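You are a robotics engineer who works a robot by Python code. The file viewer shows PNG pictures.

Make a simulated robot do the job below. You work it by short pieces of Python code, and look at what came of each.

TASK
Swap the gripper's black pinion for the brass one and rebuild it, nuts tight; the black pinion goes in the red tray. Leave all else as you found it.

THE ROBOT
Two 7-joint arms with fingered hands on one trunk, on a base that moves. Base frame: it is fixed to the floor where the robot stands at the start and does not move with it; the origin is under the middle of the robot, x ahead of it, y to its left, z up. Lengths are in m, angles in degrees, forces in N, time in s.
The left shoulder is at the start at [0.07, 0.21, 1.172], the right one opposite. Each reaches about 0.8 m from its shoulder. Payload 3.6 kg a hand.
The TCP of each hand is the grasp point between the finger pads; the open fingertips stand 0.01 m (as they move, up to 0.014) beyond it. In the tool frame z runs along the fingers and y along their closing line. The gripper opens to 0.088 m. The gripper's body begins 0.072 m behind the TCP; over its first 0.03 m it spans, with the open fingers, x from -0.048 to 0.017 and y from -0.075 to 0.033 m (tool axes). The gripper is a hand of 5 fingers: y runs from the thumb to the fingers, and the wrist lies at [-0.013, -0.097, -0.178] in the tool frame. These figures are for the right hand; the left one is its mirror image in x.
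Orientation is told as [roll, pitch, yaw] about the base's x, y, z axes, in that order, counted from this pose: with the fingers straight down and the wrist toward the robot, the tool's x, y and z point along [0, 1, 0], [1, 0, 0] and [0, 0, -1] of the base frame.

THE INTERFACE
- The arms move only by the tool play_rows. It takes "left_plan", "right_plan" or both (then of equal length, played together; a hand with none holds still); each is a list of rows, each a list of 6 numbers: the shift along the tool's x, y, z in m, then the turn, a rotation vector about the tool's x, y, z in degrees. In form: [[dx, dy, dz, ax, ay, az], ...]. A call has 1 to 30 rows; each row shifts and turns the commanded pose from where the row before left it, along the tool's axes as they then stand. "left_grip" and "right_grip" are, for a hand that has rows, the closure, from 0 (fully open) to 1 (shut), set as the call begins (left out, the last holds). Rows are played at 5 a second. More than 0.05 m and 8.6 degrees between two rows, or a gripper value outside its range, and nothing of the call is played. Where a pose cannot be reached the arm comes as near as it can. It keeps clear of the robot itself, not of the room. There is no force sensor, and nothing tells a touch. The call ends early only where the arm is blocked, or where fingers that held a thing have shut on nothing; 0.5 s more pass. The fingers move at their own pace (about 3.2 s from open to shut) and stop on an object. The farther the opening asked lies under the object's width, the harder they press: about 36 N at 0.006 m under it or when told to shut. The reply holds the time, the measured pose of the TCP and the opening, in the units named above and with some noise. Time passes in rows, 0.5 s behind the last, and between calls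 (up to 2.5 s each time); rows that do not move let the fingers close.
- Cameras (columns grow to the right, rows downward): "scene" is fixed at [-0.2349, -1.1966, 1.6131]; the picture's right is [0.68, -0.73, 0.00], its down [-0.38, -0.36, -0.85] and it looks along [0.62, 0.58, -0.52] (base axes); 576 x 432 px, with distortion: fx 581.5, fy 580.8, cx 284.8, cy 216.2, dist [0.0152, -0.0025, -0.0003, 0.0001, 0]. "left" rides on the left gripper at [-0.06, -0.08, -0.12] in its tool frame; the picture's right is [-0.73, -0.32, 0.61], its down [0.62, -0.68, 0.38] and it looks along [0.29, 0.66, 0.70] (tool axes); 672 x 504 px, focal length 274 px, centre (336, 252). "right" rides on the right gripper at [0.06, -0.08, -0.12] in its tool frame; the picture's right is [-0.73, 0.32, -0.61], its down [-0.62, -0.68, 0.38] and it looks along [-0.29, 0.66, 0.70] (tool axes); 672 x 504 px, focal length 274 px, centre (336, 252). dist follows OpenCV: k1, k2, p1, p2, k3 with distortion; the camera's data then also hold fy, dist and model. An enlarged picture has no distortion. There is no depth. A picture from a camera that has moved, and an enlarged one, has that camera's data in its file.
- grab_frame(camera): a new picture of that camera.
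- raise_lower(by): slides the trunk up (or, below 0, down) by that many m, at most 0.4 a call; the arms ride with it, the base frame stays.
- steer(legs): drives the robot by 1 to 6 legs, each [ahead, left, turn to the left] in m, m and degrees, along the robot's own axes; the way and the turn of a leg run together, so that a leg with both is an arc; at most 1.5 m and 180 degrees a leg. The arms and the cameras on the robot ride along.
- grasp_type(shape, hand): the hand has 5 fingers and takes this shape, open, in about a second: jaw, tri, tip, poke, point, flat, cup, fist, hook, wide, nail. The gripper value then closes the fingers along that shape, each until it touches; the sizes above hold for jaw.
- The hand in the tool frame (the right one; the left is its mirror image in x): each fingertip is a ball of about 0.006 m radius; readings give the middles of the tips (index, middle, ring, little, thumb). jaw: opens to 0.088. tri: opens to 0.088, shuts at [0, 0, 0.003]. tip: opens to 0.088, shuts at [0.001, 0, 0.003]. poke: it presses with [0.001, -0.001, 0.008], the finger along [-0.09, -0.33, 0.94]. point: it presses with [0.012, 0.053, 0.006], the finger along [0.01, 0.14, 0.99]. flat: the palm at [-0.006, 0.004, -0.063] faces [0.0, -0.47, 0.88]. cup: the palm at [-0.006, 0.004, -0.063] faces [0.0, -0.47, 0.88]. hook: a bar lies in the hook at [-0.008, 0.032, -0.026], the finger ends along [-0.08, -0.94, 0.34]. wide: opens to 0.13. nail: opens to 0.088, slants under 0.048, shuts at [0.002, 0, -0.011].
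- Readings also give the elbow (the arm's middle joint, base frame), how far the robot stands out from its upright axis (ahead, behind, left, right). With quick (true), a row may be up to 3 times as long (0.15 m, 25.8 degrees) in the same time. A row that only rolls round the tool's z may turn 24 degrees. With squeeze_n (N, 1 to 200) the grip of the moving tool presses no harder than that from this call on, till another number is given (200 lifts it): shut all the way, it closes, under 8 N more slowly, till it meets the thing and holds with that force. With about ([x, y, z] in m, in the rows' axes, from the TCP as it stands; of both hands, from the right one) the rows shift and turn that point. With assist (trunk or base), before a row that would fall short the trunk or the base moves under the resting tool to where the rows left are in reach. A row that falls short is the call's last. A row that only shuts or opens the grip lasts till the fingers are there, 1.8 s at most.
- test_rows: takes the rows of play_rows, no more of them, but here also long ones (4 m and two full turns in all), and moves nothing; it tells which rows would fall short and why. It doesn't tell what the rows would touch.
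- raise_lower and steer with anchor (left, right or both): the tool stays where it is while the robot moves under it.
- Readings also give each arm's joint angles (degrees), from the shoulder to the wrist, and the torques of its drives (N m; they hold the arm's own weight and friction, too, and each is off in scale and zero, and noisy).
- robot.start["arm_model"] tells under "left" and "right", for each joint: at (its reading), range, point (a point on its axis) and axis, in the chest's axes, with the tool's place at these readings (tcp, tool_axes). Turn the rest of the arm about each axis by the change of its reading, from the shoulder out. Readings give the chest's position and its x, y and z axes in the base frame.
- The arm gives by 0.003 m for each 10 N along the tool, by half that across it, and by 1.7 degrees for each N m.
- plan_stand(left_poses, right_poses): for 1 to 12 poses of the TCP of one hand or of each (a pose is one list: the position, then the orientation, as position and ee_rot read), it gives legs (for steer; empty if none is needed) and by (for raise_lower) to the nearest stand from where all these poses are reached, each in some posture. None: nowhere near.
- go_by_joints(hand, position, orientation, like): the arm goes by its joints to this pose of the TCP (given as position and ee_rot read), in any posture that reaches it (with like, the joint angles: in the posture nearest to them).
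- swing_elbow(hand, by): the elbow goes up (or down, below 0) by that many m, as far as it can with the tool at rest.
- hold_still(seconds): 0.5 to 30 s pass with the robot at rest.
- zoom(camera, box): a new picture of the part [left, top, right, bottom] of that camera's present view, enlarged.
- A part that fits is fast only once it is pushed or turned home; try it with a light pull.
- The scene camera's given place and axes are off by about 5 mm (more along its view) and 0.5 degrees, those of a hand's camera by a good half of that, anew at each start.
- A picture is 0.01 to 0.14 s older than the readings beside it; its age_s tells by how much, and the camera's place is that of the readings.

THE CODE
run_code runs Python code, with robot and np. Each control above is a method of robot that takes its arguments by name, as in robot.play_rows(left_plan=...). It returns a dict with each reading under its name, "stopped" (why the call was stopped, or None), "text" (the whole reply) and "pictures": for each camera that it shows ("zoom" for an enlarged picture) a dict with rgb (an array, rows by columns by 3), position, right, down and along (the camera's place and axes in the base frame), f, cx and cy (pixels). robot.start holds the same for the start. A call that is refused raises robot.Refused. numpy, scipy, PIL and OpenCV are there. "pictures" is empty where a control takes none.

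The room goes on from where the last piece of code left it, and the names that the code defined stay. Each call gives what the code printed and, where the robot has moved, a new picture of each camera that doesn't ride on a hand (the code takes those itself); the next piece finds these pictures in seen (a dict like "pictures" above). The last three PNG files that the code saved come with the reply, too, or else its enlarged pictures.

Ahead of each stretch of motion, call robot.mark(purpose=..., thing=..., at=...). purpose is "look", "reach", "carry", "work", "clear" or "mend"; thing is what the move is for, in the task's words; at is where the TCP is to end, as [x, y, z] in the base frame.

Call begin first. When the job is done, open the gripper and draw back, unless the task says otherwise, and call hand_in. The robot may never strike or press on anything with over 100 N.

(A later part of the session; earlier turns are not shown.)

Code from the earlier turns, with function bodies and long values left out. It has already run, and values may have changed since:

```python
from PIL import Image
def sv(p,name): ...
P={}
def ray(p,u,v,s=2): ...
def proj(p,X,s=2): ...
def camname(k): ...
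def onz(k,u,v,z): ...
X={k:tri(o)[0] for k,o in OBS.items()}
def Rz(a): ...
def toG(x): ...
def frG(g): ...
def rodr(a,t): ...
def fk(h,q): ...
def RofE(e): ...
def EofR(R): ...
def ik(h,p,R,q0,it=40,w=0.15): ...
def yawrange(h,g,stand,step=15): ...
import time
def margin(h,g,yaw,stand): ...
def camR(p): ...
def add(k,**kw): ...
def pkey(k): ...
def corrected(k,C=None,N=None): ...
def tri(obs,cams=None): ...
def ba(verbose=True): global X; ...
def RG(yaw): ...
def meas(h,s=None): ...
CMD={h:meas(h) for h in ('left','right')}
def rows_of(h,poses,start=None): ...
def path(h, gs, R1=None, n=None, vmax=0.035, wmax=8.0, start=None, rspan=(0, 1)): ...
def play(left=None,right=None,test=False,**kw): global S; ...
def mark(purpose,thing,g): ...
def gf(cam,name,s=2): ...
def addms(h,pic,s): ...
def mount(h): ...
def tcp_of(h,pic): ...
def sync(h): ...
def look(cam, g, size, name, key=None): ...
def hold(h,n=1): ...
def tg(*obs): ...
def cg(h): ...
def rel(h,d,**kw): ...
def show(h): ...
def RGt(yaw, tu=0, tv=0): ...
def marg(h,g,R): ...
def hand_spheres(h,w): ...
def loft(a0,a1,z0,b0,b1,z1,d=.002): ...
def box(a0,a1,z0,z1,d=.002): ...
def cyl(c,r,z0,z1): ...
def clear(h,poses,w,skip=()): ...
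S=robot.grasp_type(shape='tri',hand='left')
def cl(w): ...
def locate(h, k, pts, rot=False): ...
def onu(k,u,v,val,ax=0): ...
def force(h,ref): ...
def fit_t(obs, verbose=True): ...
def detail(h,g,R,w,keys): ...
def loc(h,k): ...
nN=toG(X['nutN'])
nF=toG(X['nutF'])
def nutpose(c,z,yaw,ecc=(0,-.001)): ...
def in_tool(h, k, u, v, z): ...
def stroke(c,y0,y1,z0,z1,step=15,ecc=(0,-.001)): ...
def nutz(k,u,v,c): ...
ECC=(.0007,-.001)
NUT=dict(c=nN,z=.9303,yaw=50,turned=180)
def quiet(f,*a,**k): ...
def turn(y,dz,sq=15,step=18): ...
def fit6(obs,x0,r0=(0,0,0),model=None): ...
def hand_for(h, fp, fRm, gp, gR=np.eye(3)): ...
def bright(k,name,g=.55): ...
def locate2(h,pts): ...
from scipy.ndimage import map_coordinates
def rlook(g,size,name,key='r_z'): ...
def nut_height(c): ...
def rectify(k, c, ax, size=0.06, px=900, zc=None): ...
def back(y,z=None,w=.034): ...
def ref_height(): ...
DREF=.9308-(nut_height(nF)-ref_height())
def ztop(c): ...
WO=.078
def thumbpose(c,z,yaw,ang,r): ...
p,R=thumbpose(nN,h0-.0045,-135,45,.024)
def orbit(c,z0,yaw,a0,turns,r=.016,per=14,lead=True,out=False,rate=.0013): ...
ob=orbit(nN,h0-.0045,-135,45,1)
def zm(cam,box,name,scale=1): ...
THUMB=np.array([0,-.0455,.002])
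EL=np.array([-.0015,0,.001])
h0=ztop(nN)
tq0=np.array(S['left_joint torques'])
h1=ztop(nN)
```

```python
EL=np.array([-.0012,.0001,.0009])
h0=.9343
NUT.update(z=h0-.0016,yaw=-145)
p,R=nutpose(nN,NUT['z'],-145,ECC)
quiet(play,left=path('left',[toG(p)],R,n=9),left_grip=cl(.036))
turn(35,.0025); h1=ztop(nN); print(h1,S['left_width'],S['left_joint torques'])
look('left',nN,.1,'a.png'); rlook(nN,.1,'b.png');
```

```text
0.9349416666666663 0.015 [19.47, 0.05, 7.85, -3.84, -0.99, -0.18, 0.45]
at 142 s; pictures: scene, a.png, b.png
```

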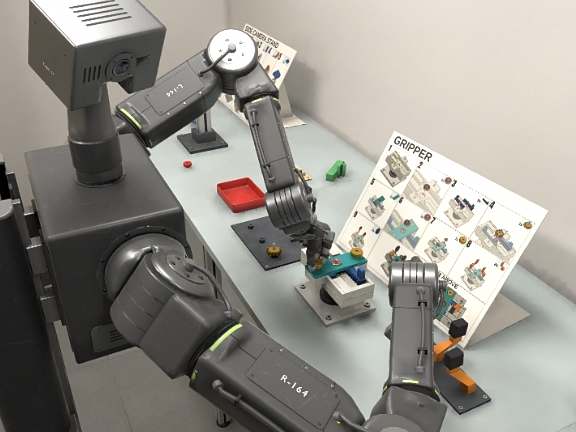

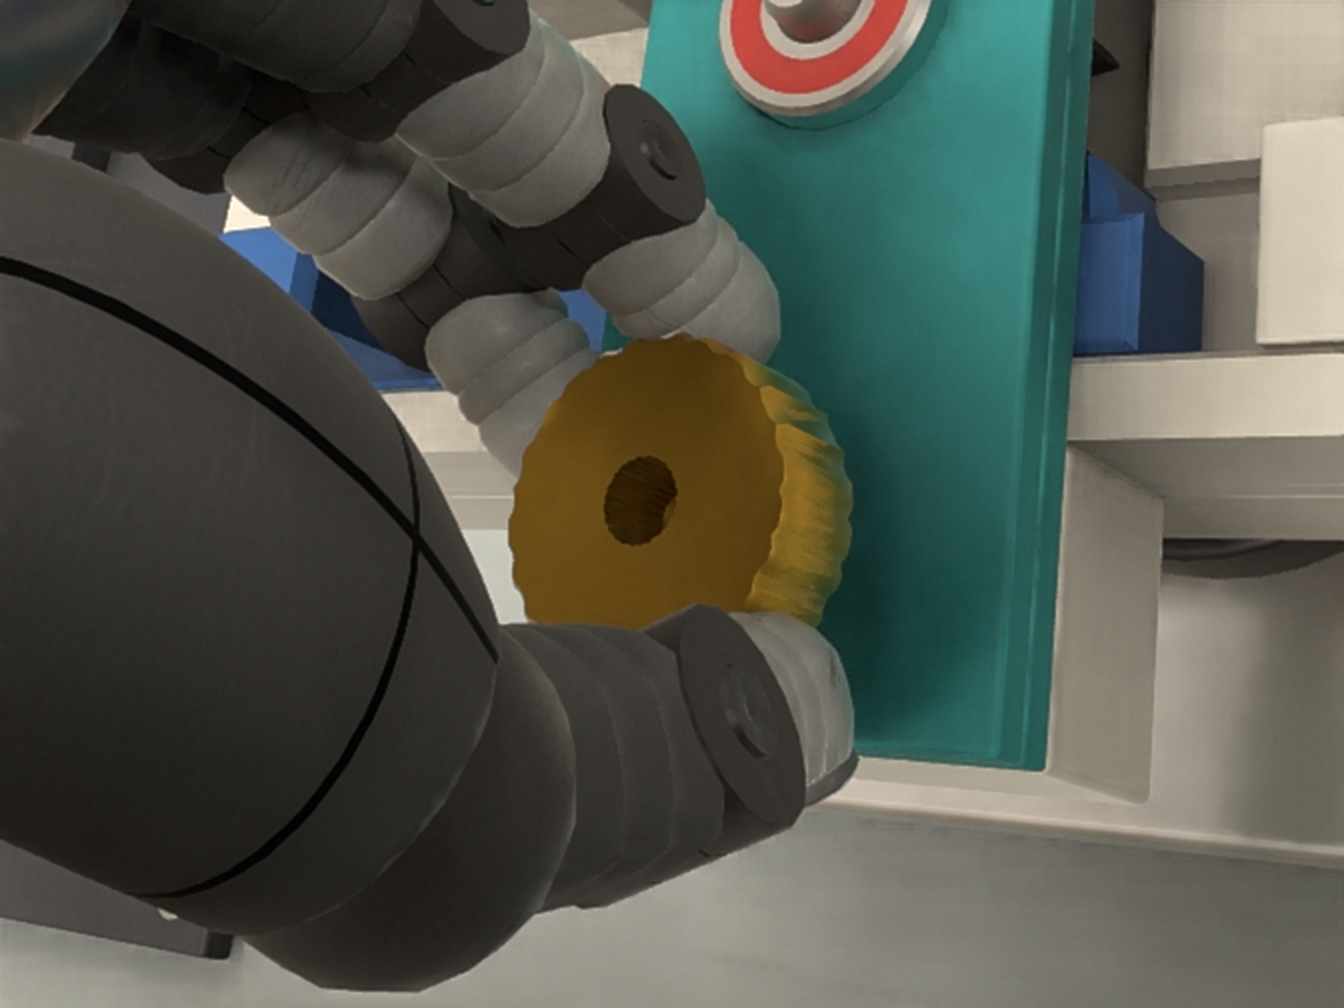

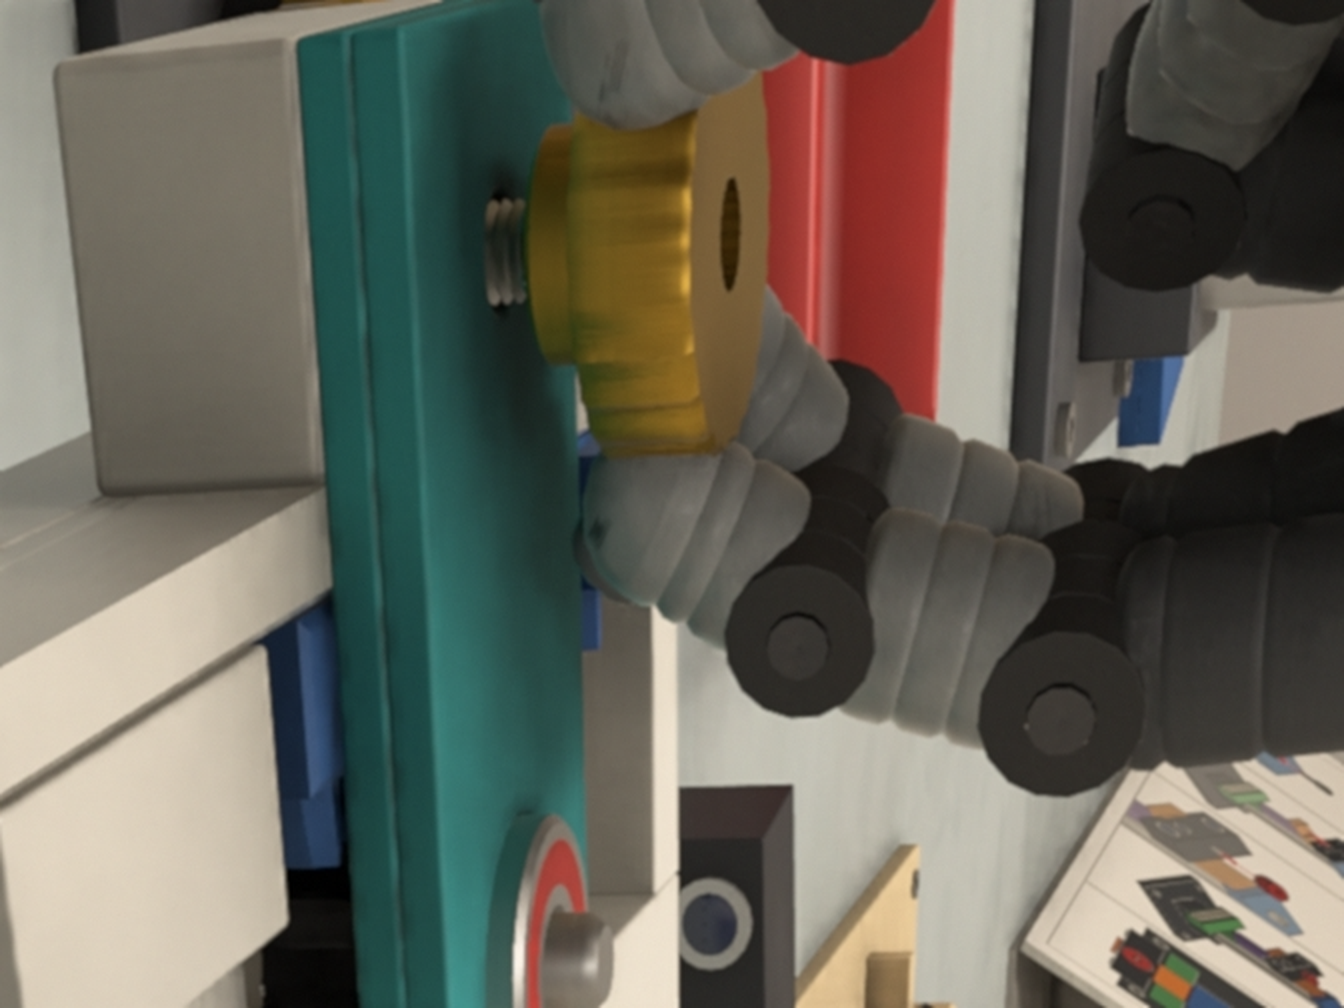

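```python
t0=time.time()
h0=h1
back(-135,h0-.0016)
p,R=thumbpose(nN,h0-.0052,-135,45,.021)
quiet(play,left=path('left',[toG(p)],n=9),left_grip=cl(WO),squeeze_n=200); h0b=ztop(nN)
tq0=np.array(S['left_joint torques'])
play(left=orbit(nN,h0-.0052,-135,45,2,r=.0115,rate=.001)); force('left',tq0); print(S['left_fingertips'][4])
h1=ztop(nN); print(h0b,h1,time.time()-t0)
look('left',nN,.1,'a.png'); rlook(nN,.1,'b.png');
```

```text
left cmd [-70.5 -25.7 932.8] [   0.    0. -135.] err tcp [-0.3  2.2  0.9] cam [0.1 1.1 2.8] rot [-0.   0.3  0.2] w 0.0822 
   q [94, 31, -106, 97, 130, -67, -82] tq [16.65, -1.9, 8.49, 1.02, 0.81, 0.72, 0.28] t 154.5 None [90.0, -50.0]
hand pushes with [-2.4 -4.9 -2.4] N
[-0.0057, -0.0508, 0.0026]
0.9350333333333329 0.9371749999999994 22.86289405822754
at 154 s; pictures: scene, a.png, b.png
```

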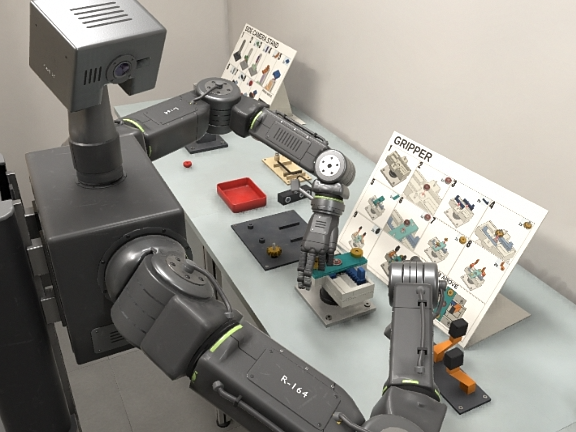

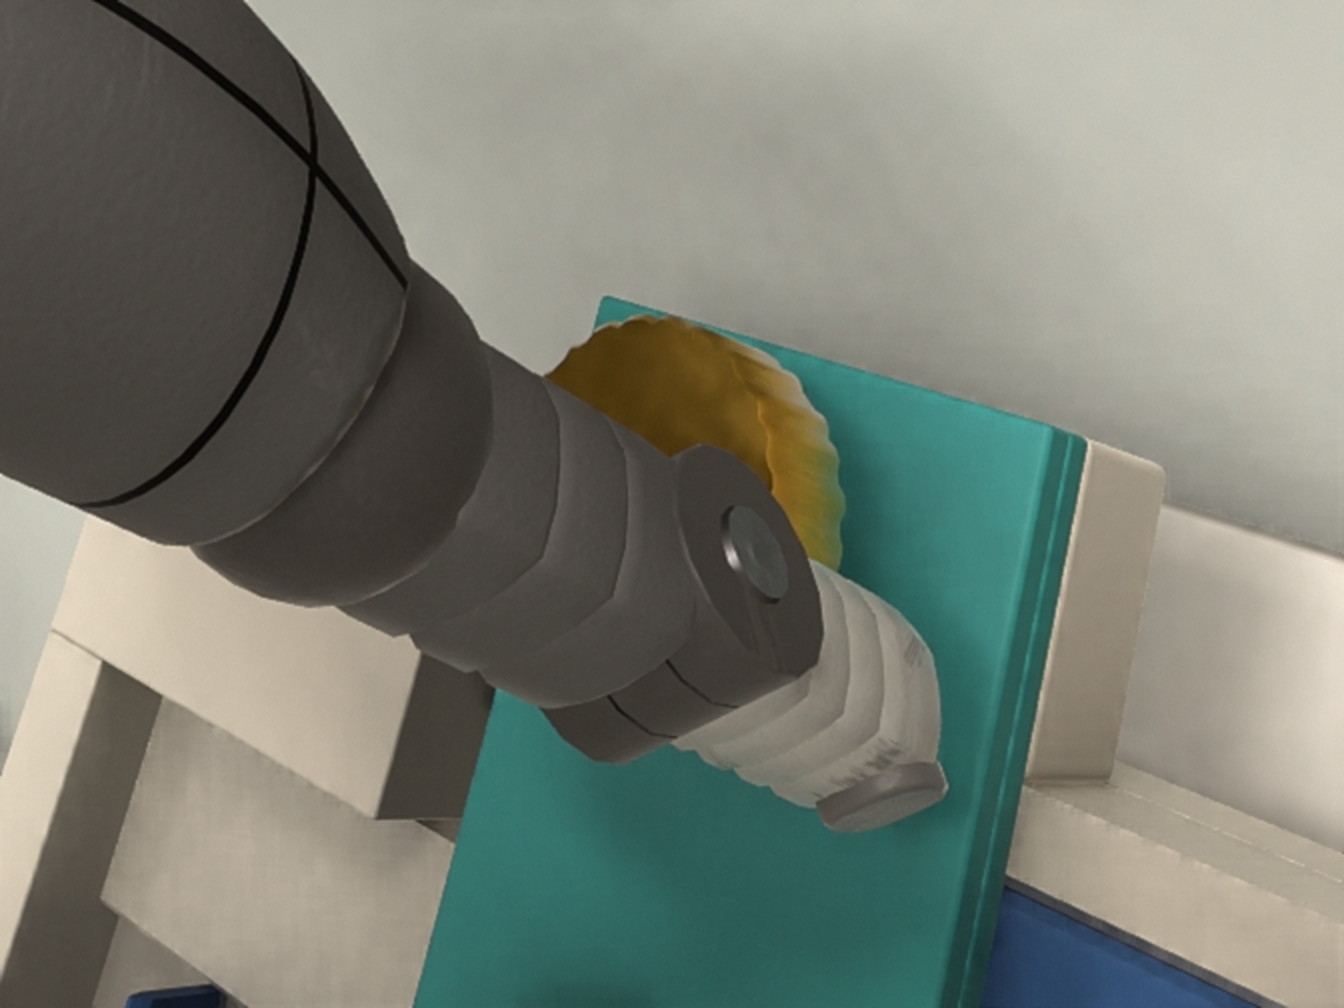

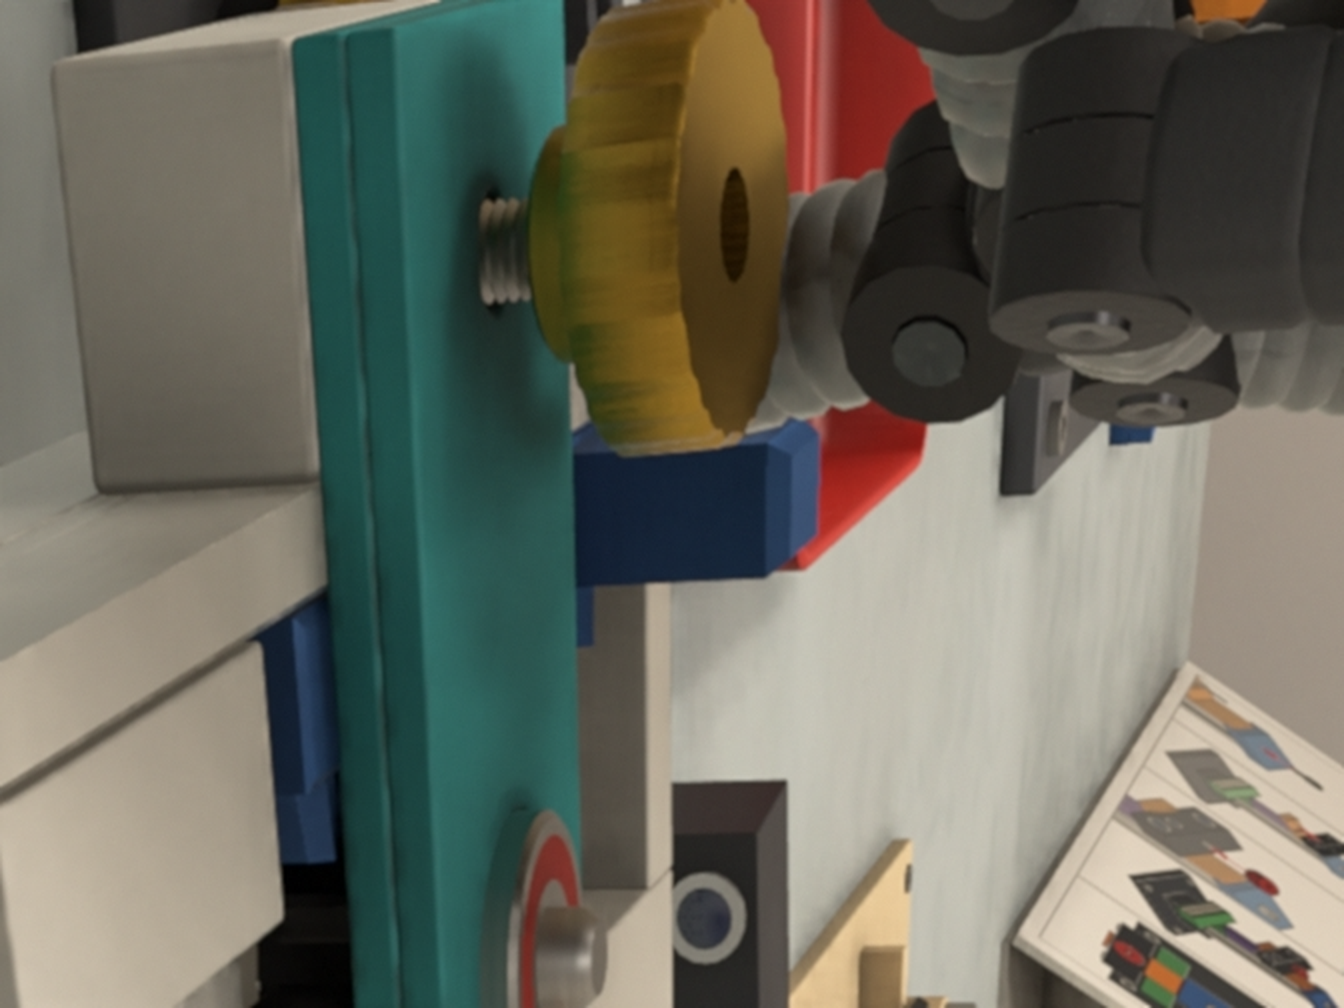

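```python
NUT.update(z=.9357-.0016,yaw=-135)
p,R=nutpose(nN,NUT['z'],-135,ECC)
quiet(play,left=path('left',[toG(p)],R,n=9),left_grip=cl(.036))
print(ztop(nN))
look('left',nN,.1,'a.png'); rlook(nN,.1,'b.png');
```

```text
0.9352999999999995
at 157 s; pictures: scene, a.png, b.png
```

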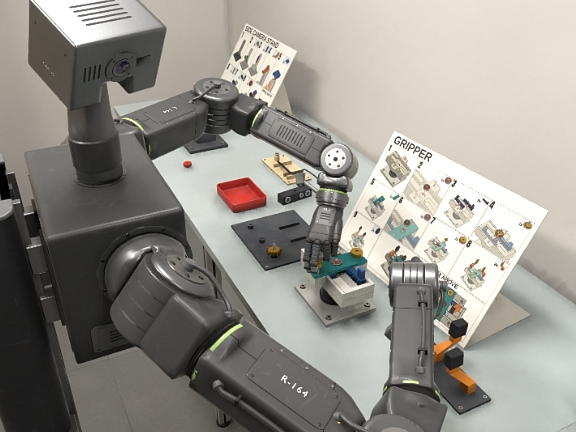

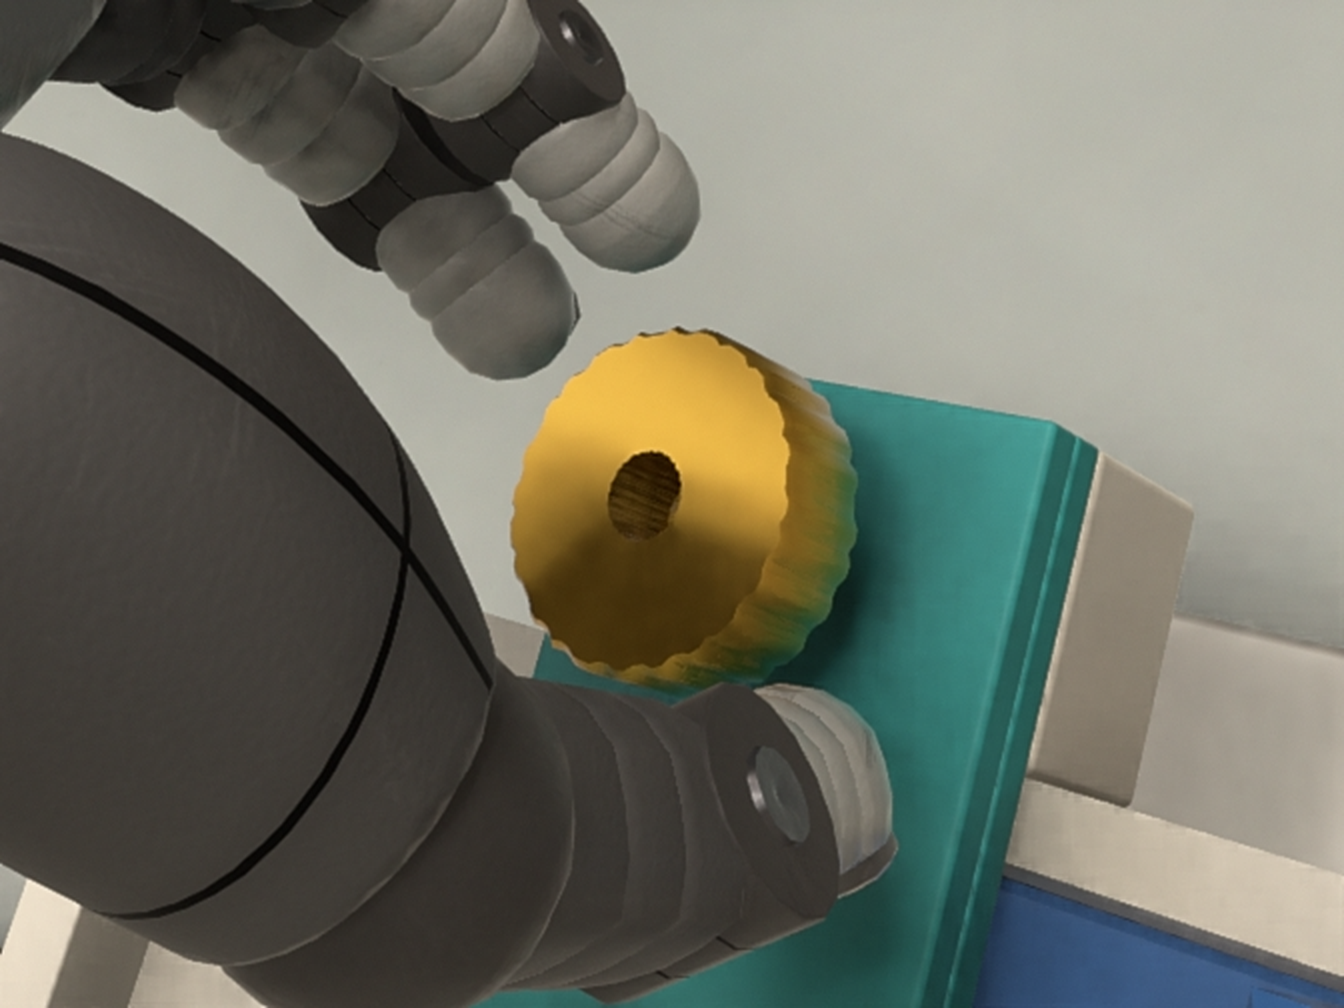

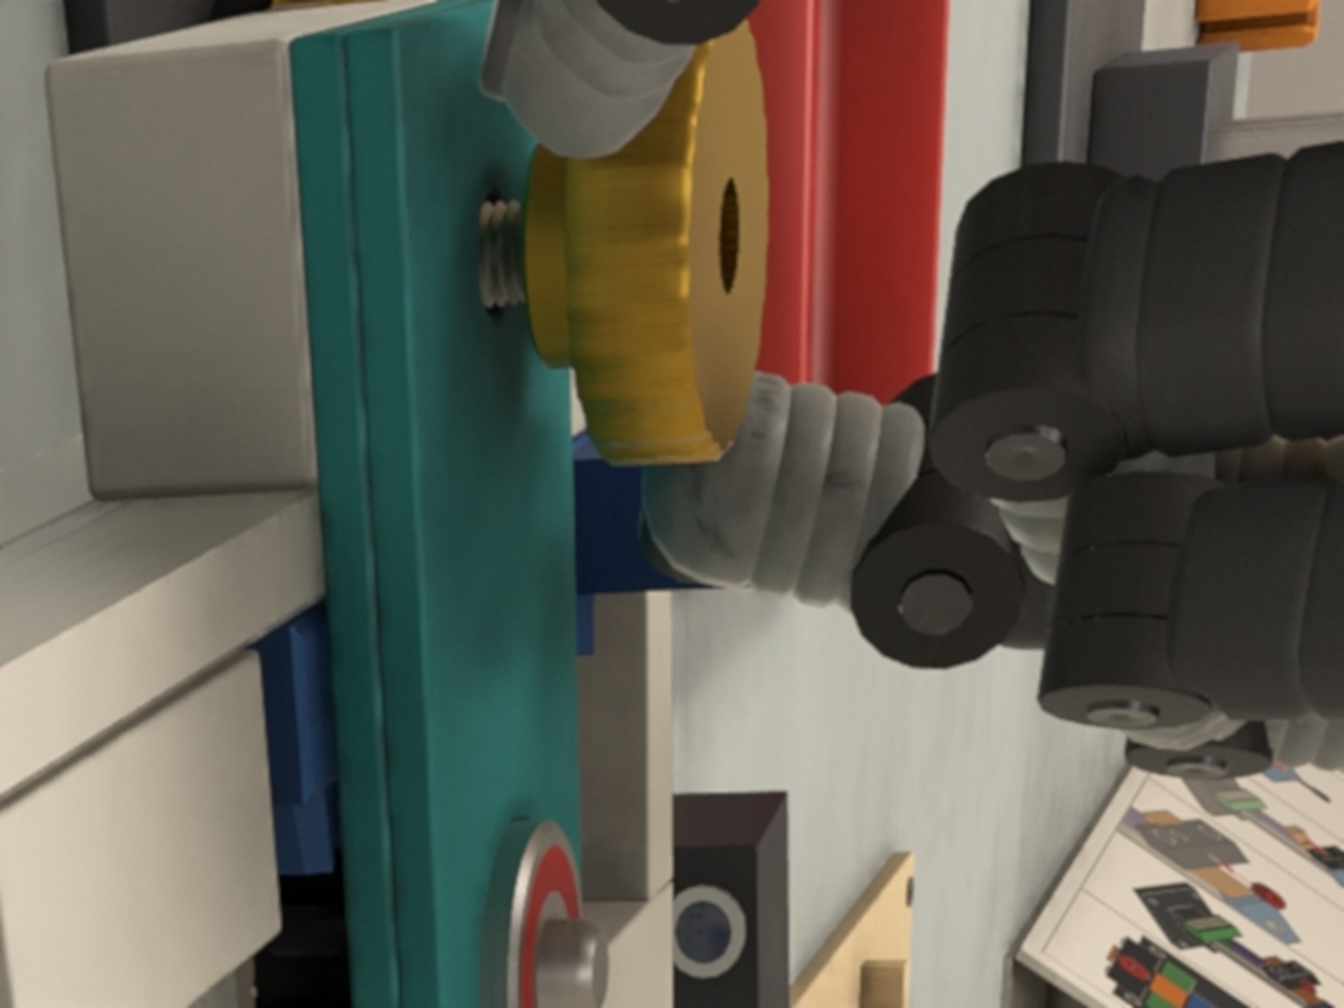

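```python
turn(-10,.003,sq=12); print(ztop(nN),S['left_width'],S['left_joint torques'],S['left_fingertips'])
look('left',nN,.1,'a.png'); rlook(nN,.1,'b.png');
```

```text
0.9350249999999997 0.0145 [13.64, 2.11, 4.09, -1.78, -0.01, -2.04, 0.05] [[-0.0075, 0.0068, 0.0023], [0.007, 0.014, 0.0041], [0.0208, -0.0026, -0.0552], [0.0307, -0.0056, -0.0582], [-0.0071, -0.0102, 0.0017]]
at 160 s; pictures: scene, a.png, b.png
```

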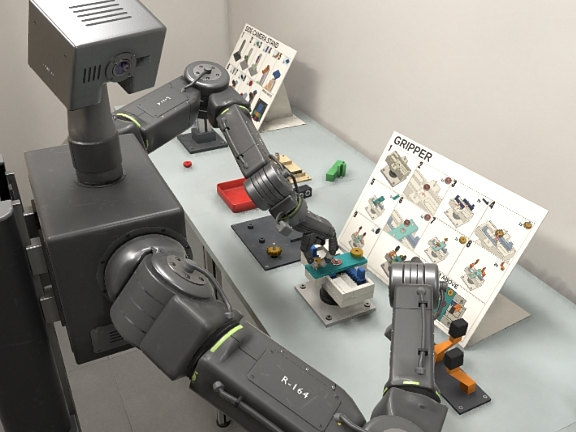

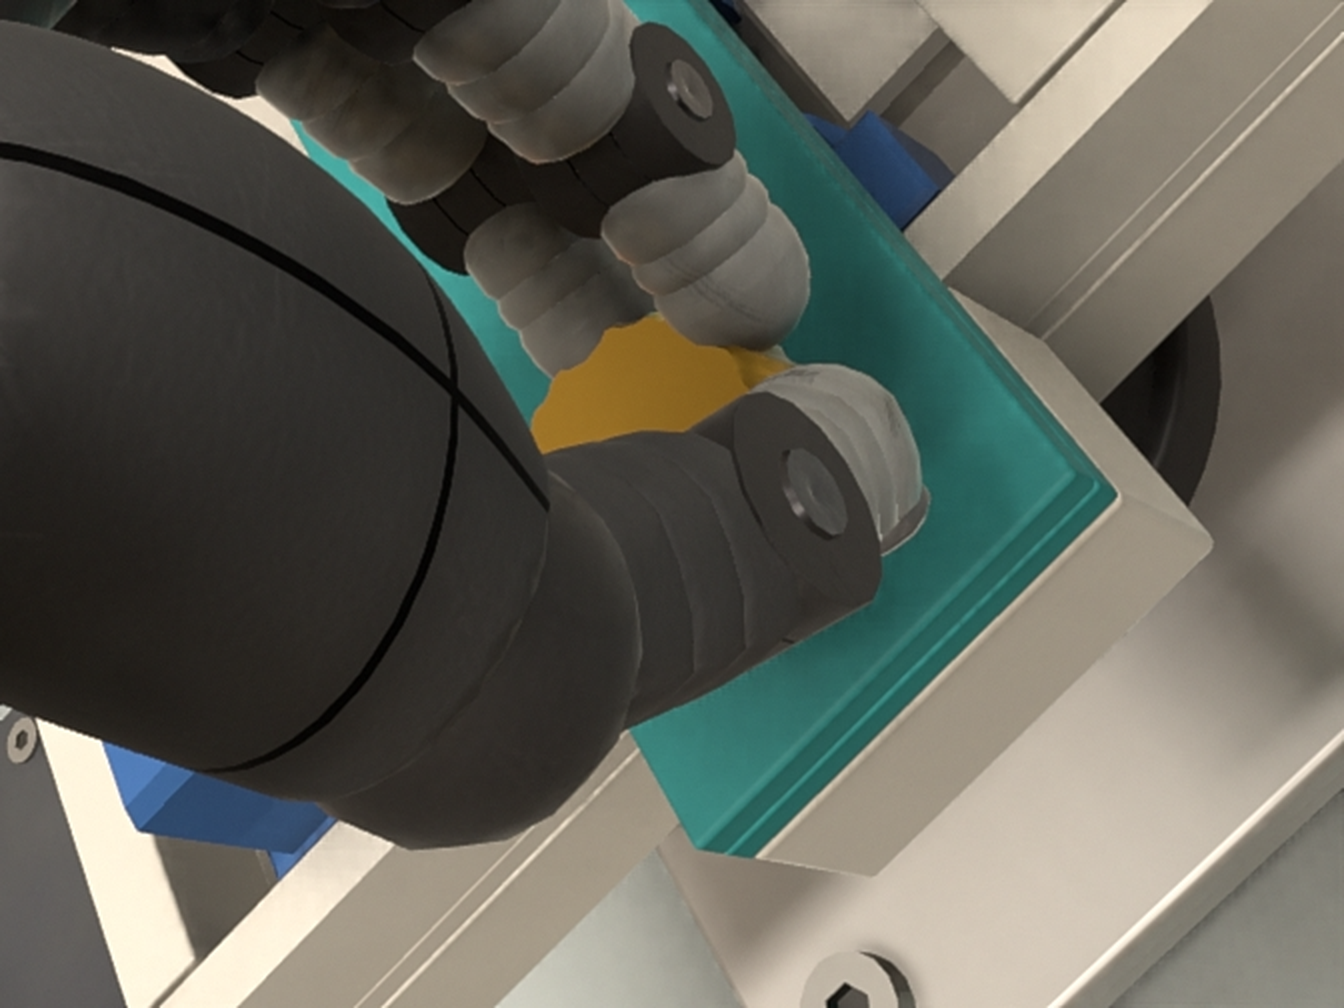

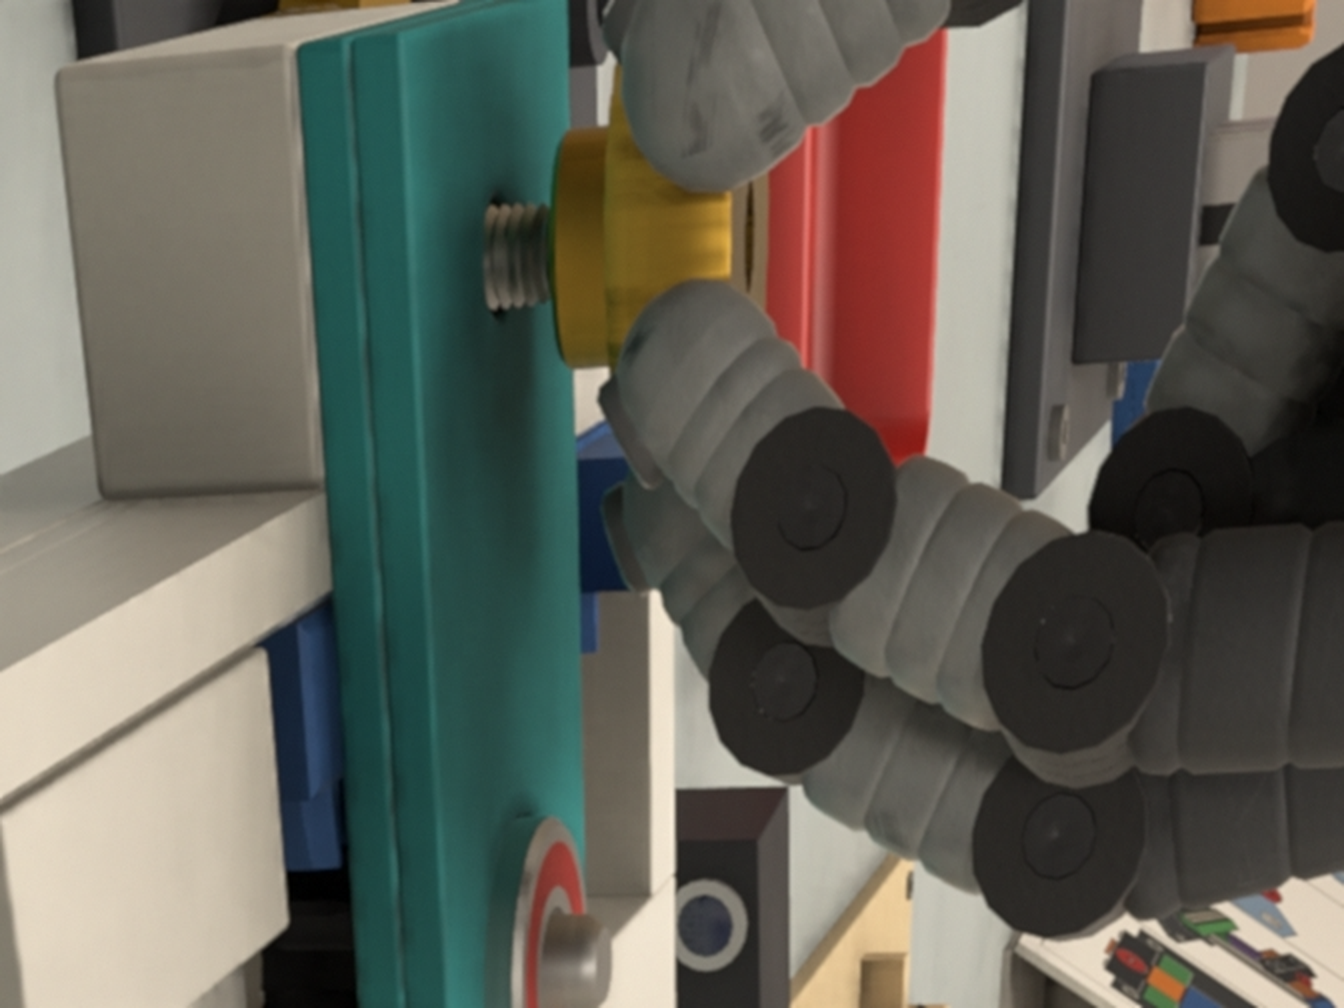

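```python
show('left'); print(S['text'])
locate('left','l_z',[(X['cov_nr'],1097,473)])
look('scene',[-.04,0,.97],.35,'c.png');
```

```text
left cmd [-45.6  -2.5 936.2] [  0.   0. -10.] err tcp [-0.4 -3.8  1.7] cam [-0.3 -5.9  1.4] rot [-0.7 -0.  -0.1] w 0.0145 
   q [101, 36, -114, 130, 46, -70, 96] tq [13.64, 2.11, 4.09, -1.78, -0.01, -2.04, 0.05] t 160.5 None [50.0, -120.0]
clock: 160.5
left_position: [0.4992, -0.6054, 0.9379]
left_ee_rot: [-0.6, -0.2, -30.6]
left_width: 0.0145
left_shape: tri
left_fingertips: [[-0.0075, 0.0068, 0.0023], [0.007, 0.014, 0.0041], [0.0208, -0.0026, -0.0552], [0.0307, -0.0056, -0.0582], [-0.0071, -0.0102, 0.0017]]
left_joint angles: [101.0, 36.1, -113.5, 130.1, 46.4, -70.5, 96.5]
left_joint torques: [13.64, 2.11, 4.09, -1.78, -0.01, -2.04, 0.05]
left_elbow: [0.5019, -0.2789, 1.2111]
right_position: [0.5222, -0.8305, 0.9608]
right_ee_rot: [-45.0, 0.1, 69.7]
right_width: 0.0304
right_shape: tri
right_fingertips: [[0.0083, 0.0212, 0.003], [-0.0068, 0.0222, 0.0044], [-0.0209, -0.0066, -0.0465], [-0.0311, -0.0068, -0.0515], [0.0005, -0.0225, 0.0022]]
right_joint angles: [51.4, 56.6, -57.4, 116.8, 64.1, -42.8, -50.4]
right_joint torques: [9.96, 4.32, 5.38, 0.96, 0.13, 0.61, -0.04]
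right_elbow: [0.1159, -1.0098, 1.0689]
left joints allow a turn about the tool's z of: [50.0, -120.0]
trunk travel left (down, up): [-0.707, 0.233]
robot x, y, heading: [0.0628, -0.5093, -20.6]
stands out: [0.561, 0.267, 0.438, 0.53]
chest position: [0.0664, -0.5089, 1.1717]
chest axes: [[0.9359, -0.3524, -0.0026], [0.3524, 0.9359, 0.0021], [0.0017, -0.0029, 1.0]]
seen err [ 0.1 -3.5  2. ] res [0.09]
at 160 s; pictures: c.png
```

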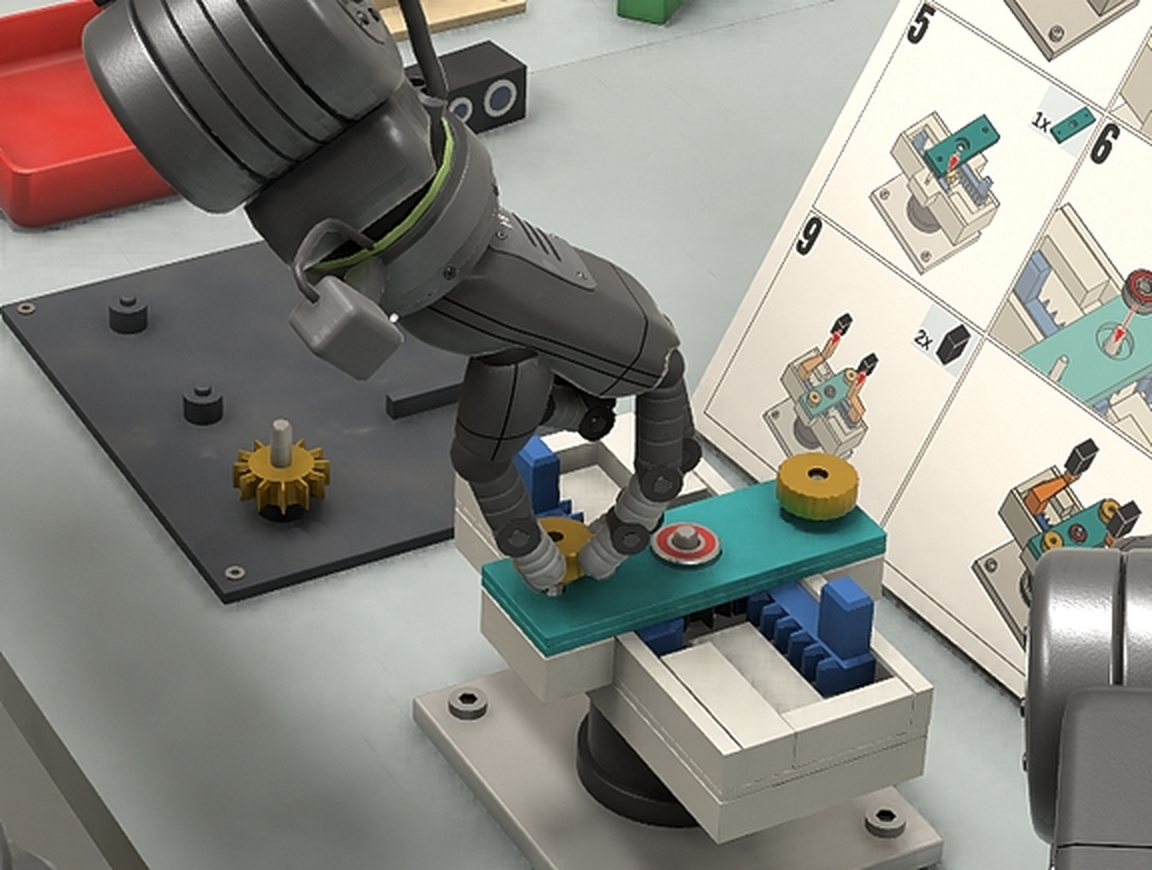

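```python
mark('mend','near nut',nN+[0,0,.003])
NUT.update(z=.9352-.0016)
p,R=nutpose(nN,NUT['z'],-10,(0,-.001))
play(left=hold('left')+path('left',[toG(p)],R,n=2),left_grip=cl(.033)); print(S['left_fingertips'],ztop(nN))
look('left',nN,.1,'a.png'); rlook(nN,.1,'b.png');
```

```text
left cmd [-45.5  -1.9 932.7] [  0.   0. -10.] err tcp [-1.3 -0.6  0.3] cam [-1.3 -2.1  0.7] rot [-0.1  0.   0. ] w 0.0333 
   q [100, 36, -114, 130, 46, -71, 96] tq [14.54, -0.59, 7.1, -0.58, -0.59, 0.02, 0.28] t 162.2 None [50.0, -120.0]
[[-0.0068, 0.0226, 0.0032], [0.0075, 0.0214, 0.003], [0.0209, -0.0049, -0.0464], [0.0311, -0.0061, -0.0517], [0.0004, -0.0228, 0.0034]] 0.9352749999999997
at 162 s; pictures: scene, a.png, b.png
```

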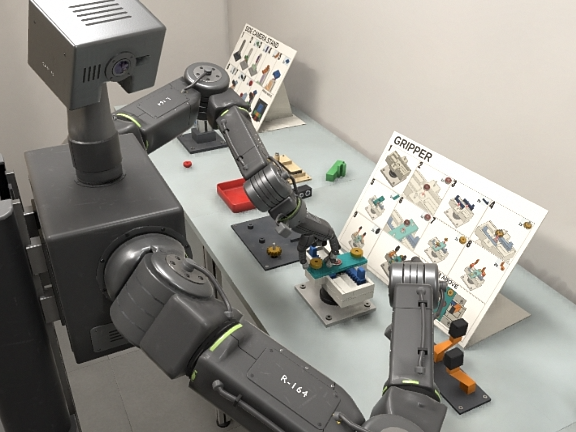

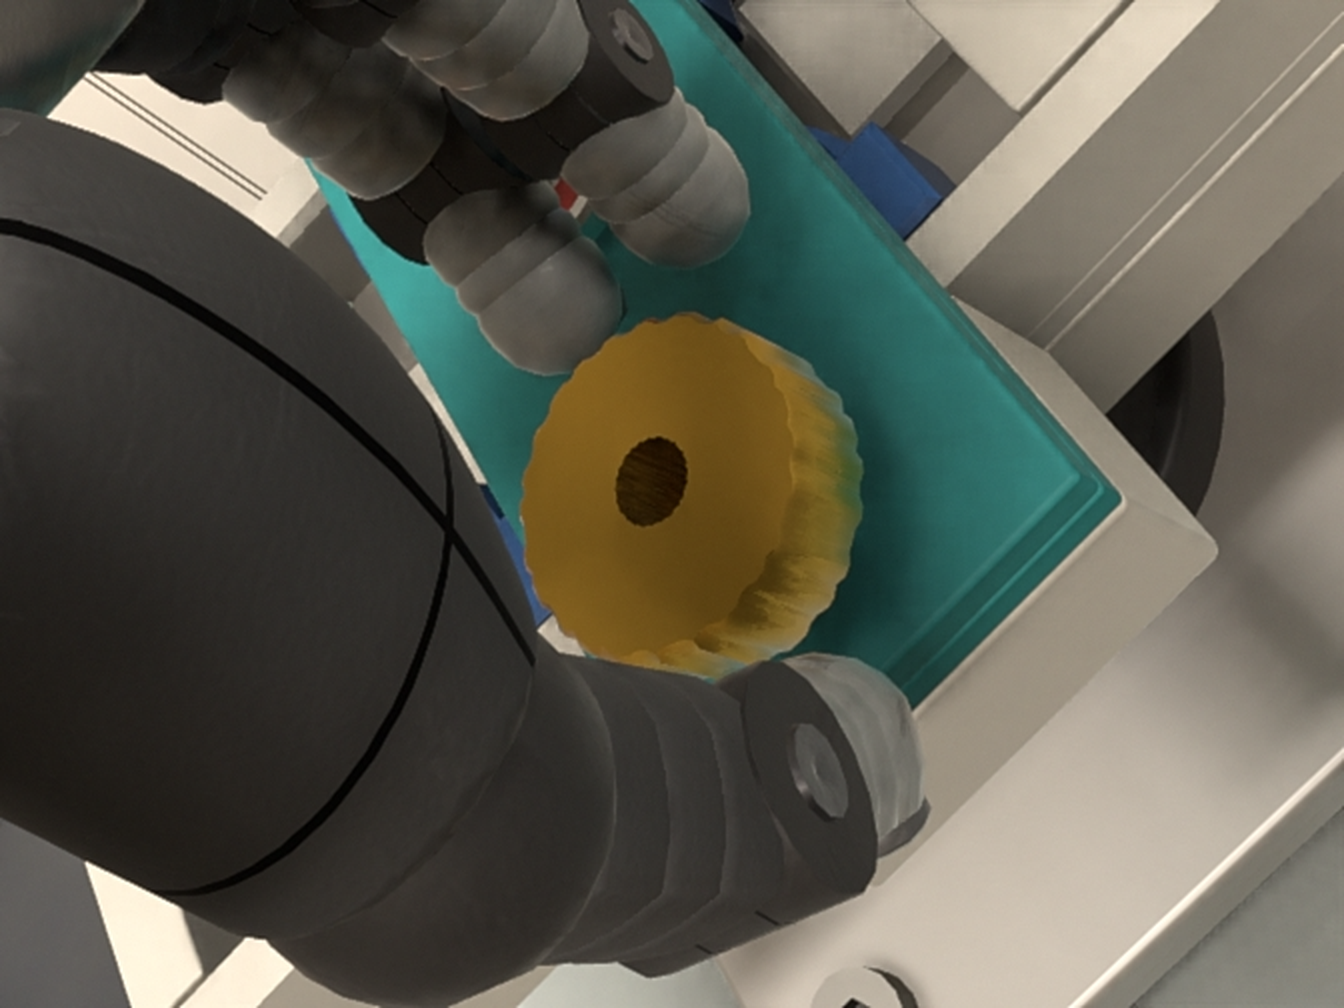

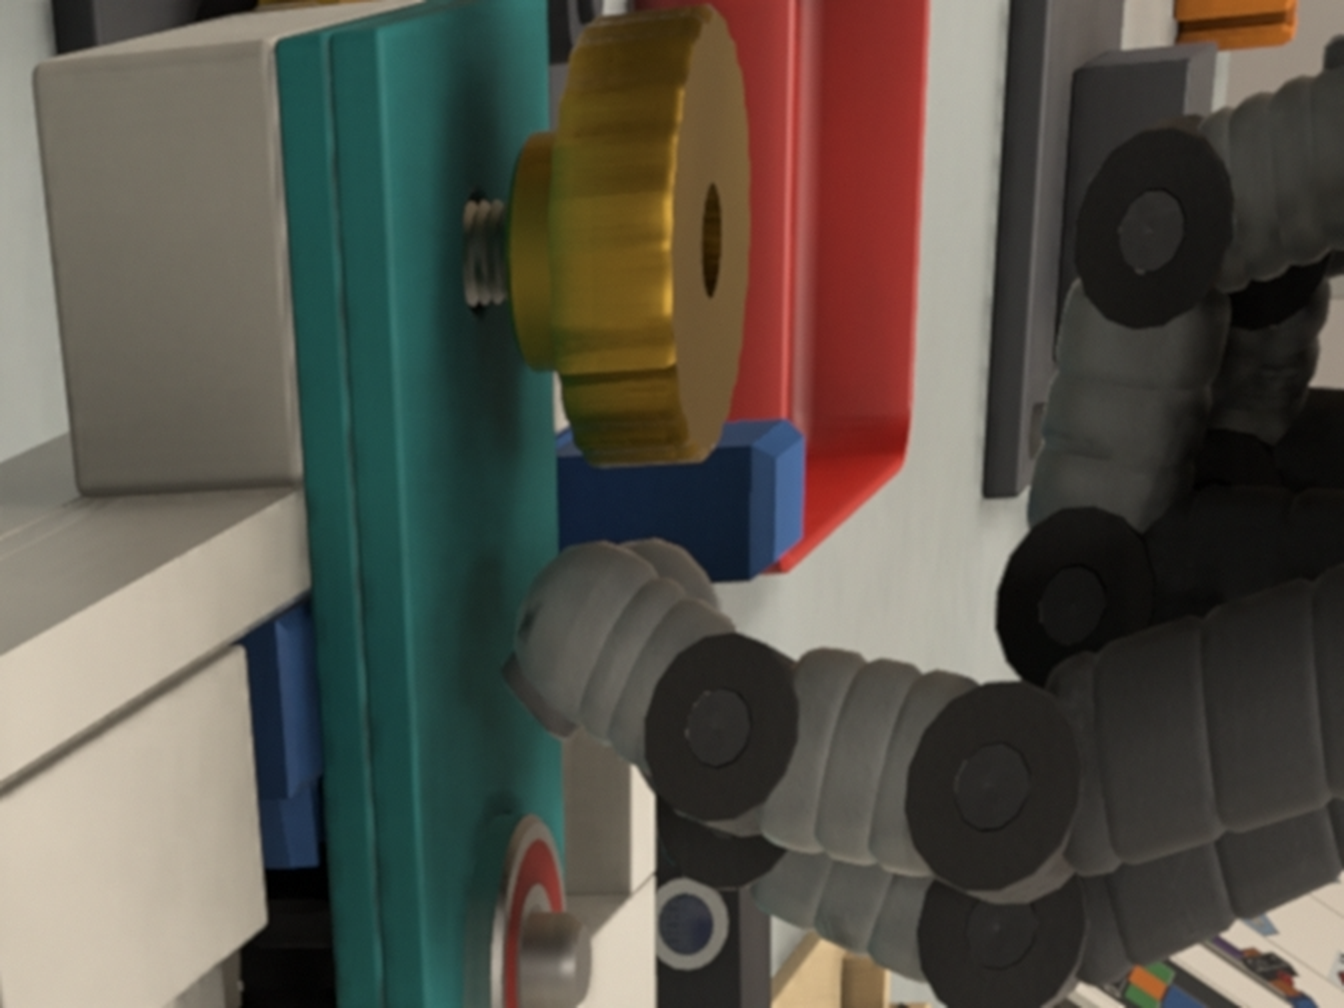

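```python
e=locate('left','l_z',[(X['cov_nr'],1100,479),(frG([nN[0],nN[1],.9352]),651,481)])
t=in_tool('left','l_z',651,481,(cg('left')+e)[2]-.9352); print(t*1000)
p,R=CMD['left']; d=np.array([t[0]-.0002,t[1]+.001,t[2]+.0016]); print(d*1000)
play(left=[(p+R@d,R)]*1+[(p+R@d,R)]*6,left_grip=1.0,squeeze_n=5); print(S['left_fingertips'],ztop(nN))
look('left',nN,.1,'a.png'); rlook(nN,.1,'b.png');
```

```text
seen err [ 0.1 -0.1 -0.5] res [0.62 0.55]
[ 0.4076 -1.812  -3.0128]
[ 0.2076 -0.812  -1.4128]
left cmd [-46.2  -1.5 934.1] [  0.   0. -10.] err tcp [-1.6 -0.2 -0. ] cam [-1.7 -1.  -0.4] rot [-0.1  0.   0.1] w 0.0194 
   q [101, 36, -114, 130, 46, -71, 96] tq [15.07, -0.28, 7.32, -1.11, -0.59, -0.01, 0.2] t 163.9 None [50.0, -120.0]
[[-0.008, 0.014, 0.0037], [0.0069, 0.0166, 0.0029], [0.0209, -0.0064, -0.0504], [0.0306, -0.0057, -0.0552], [0.0009, -0.0166, 0.0018]] 0.9353416666666662
at 164 s; pictures: scene, a.png, b.png
```

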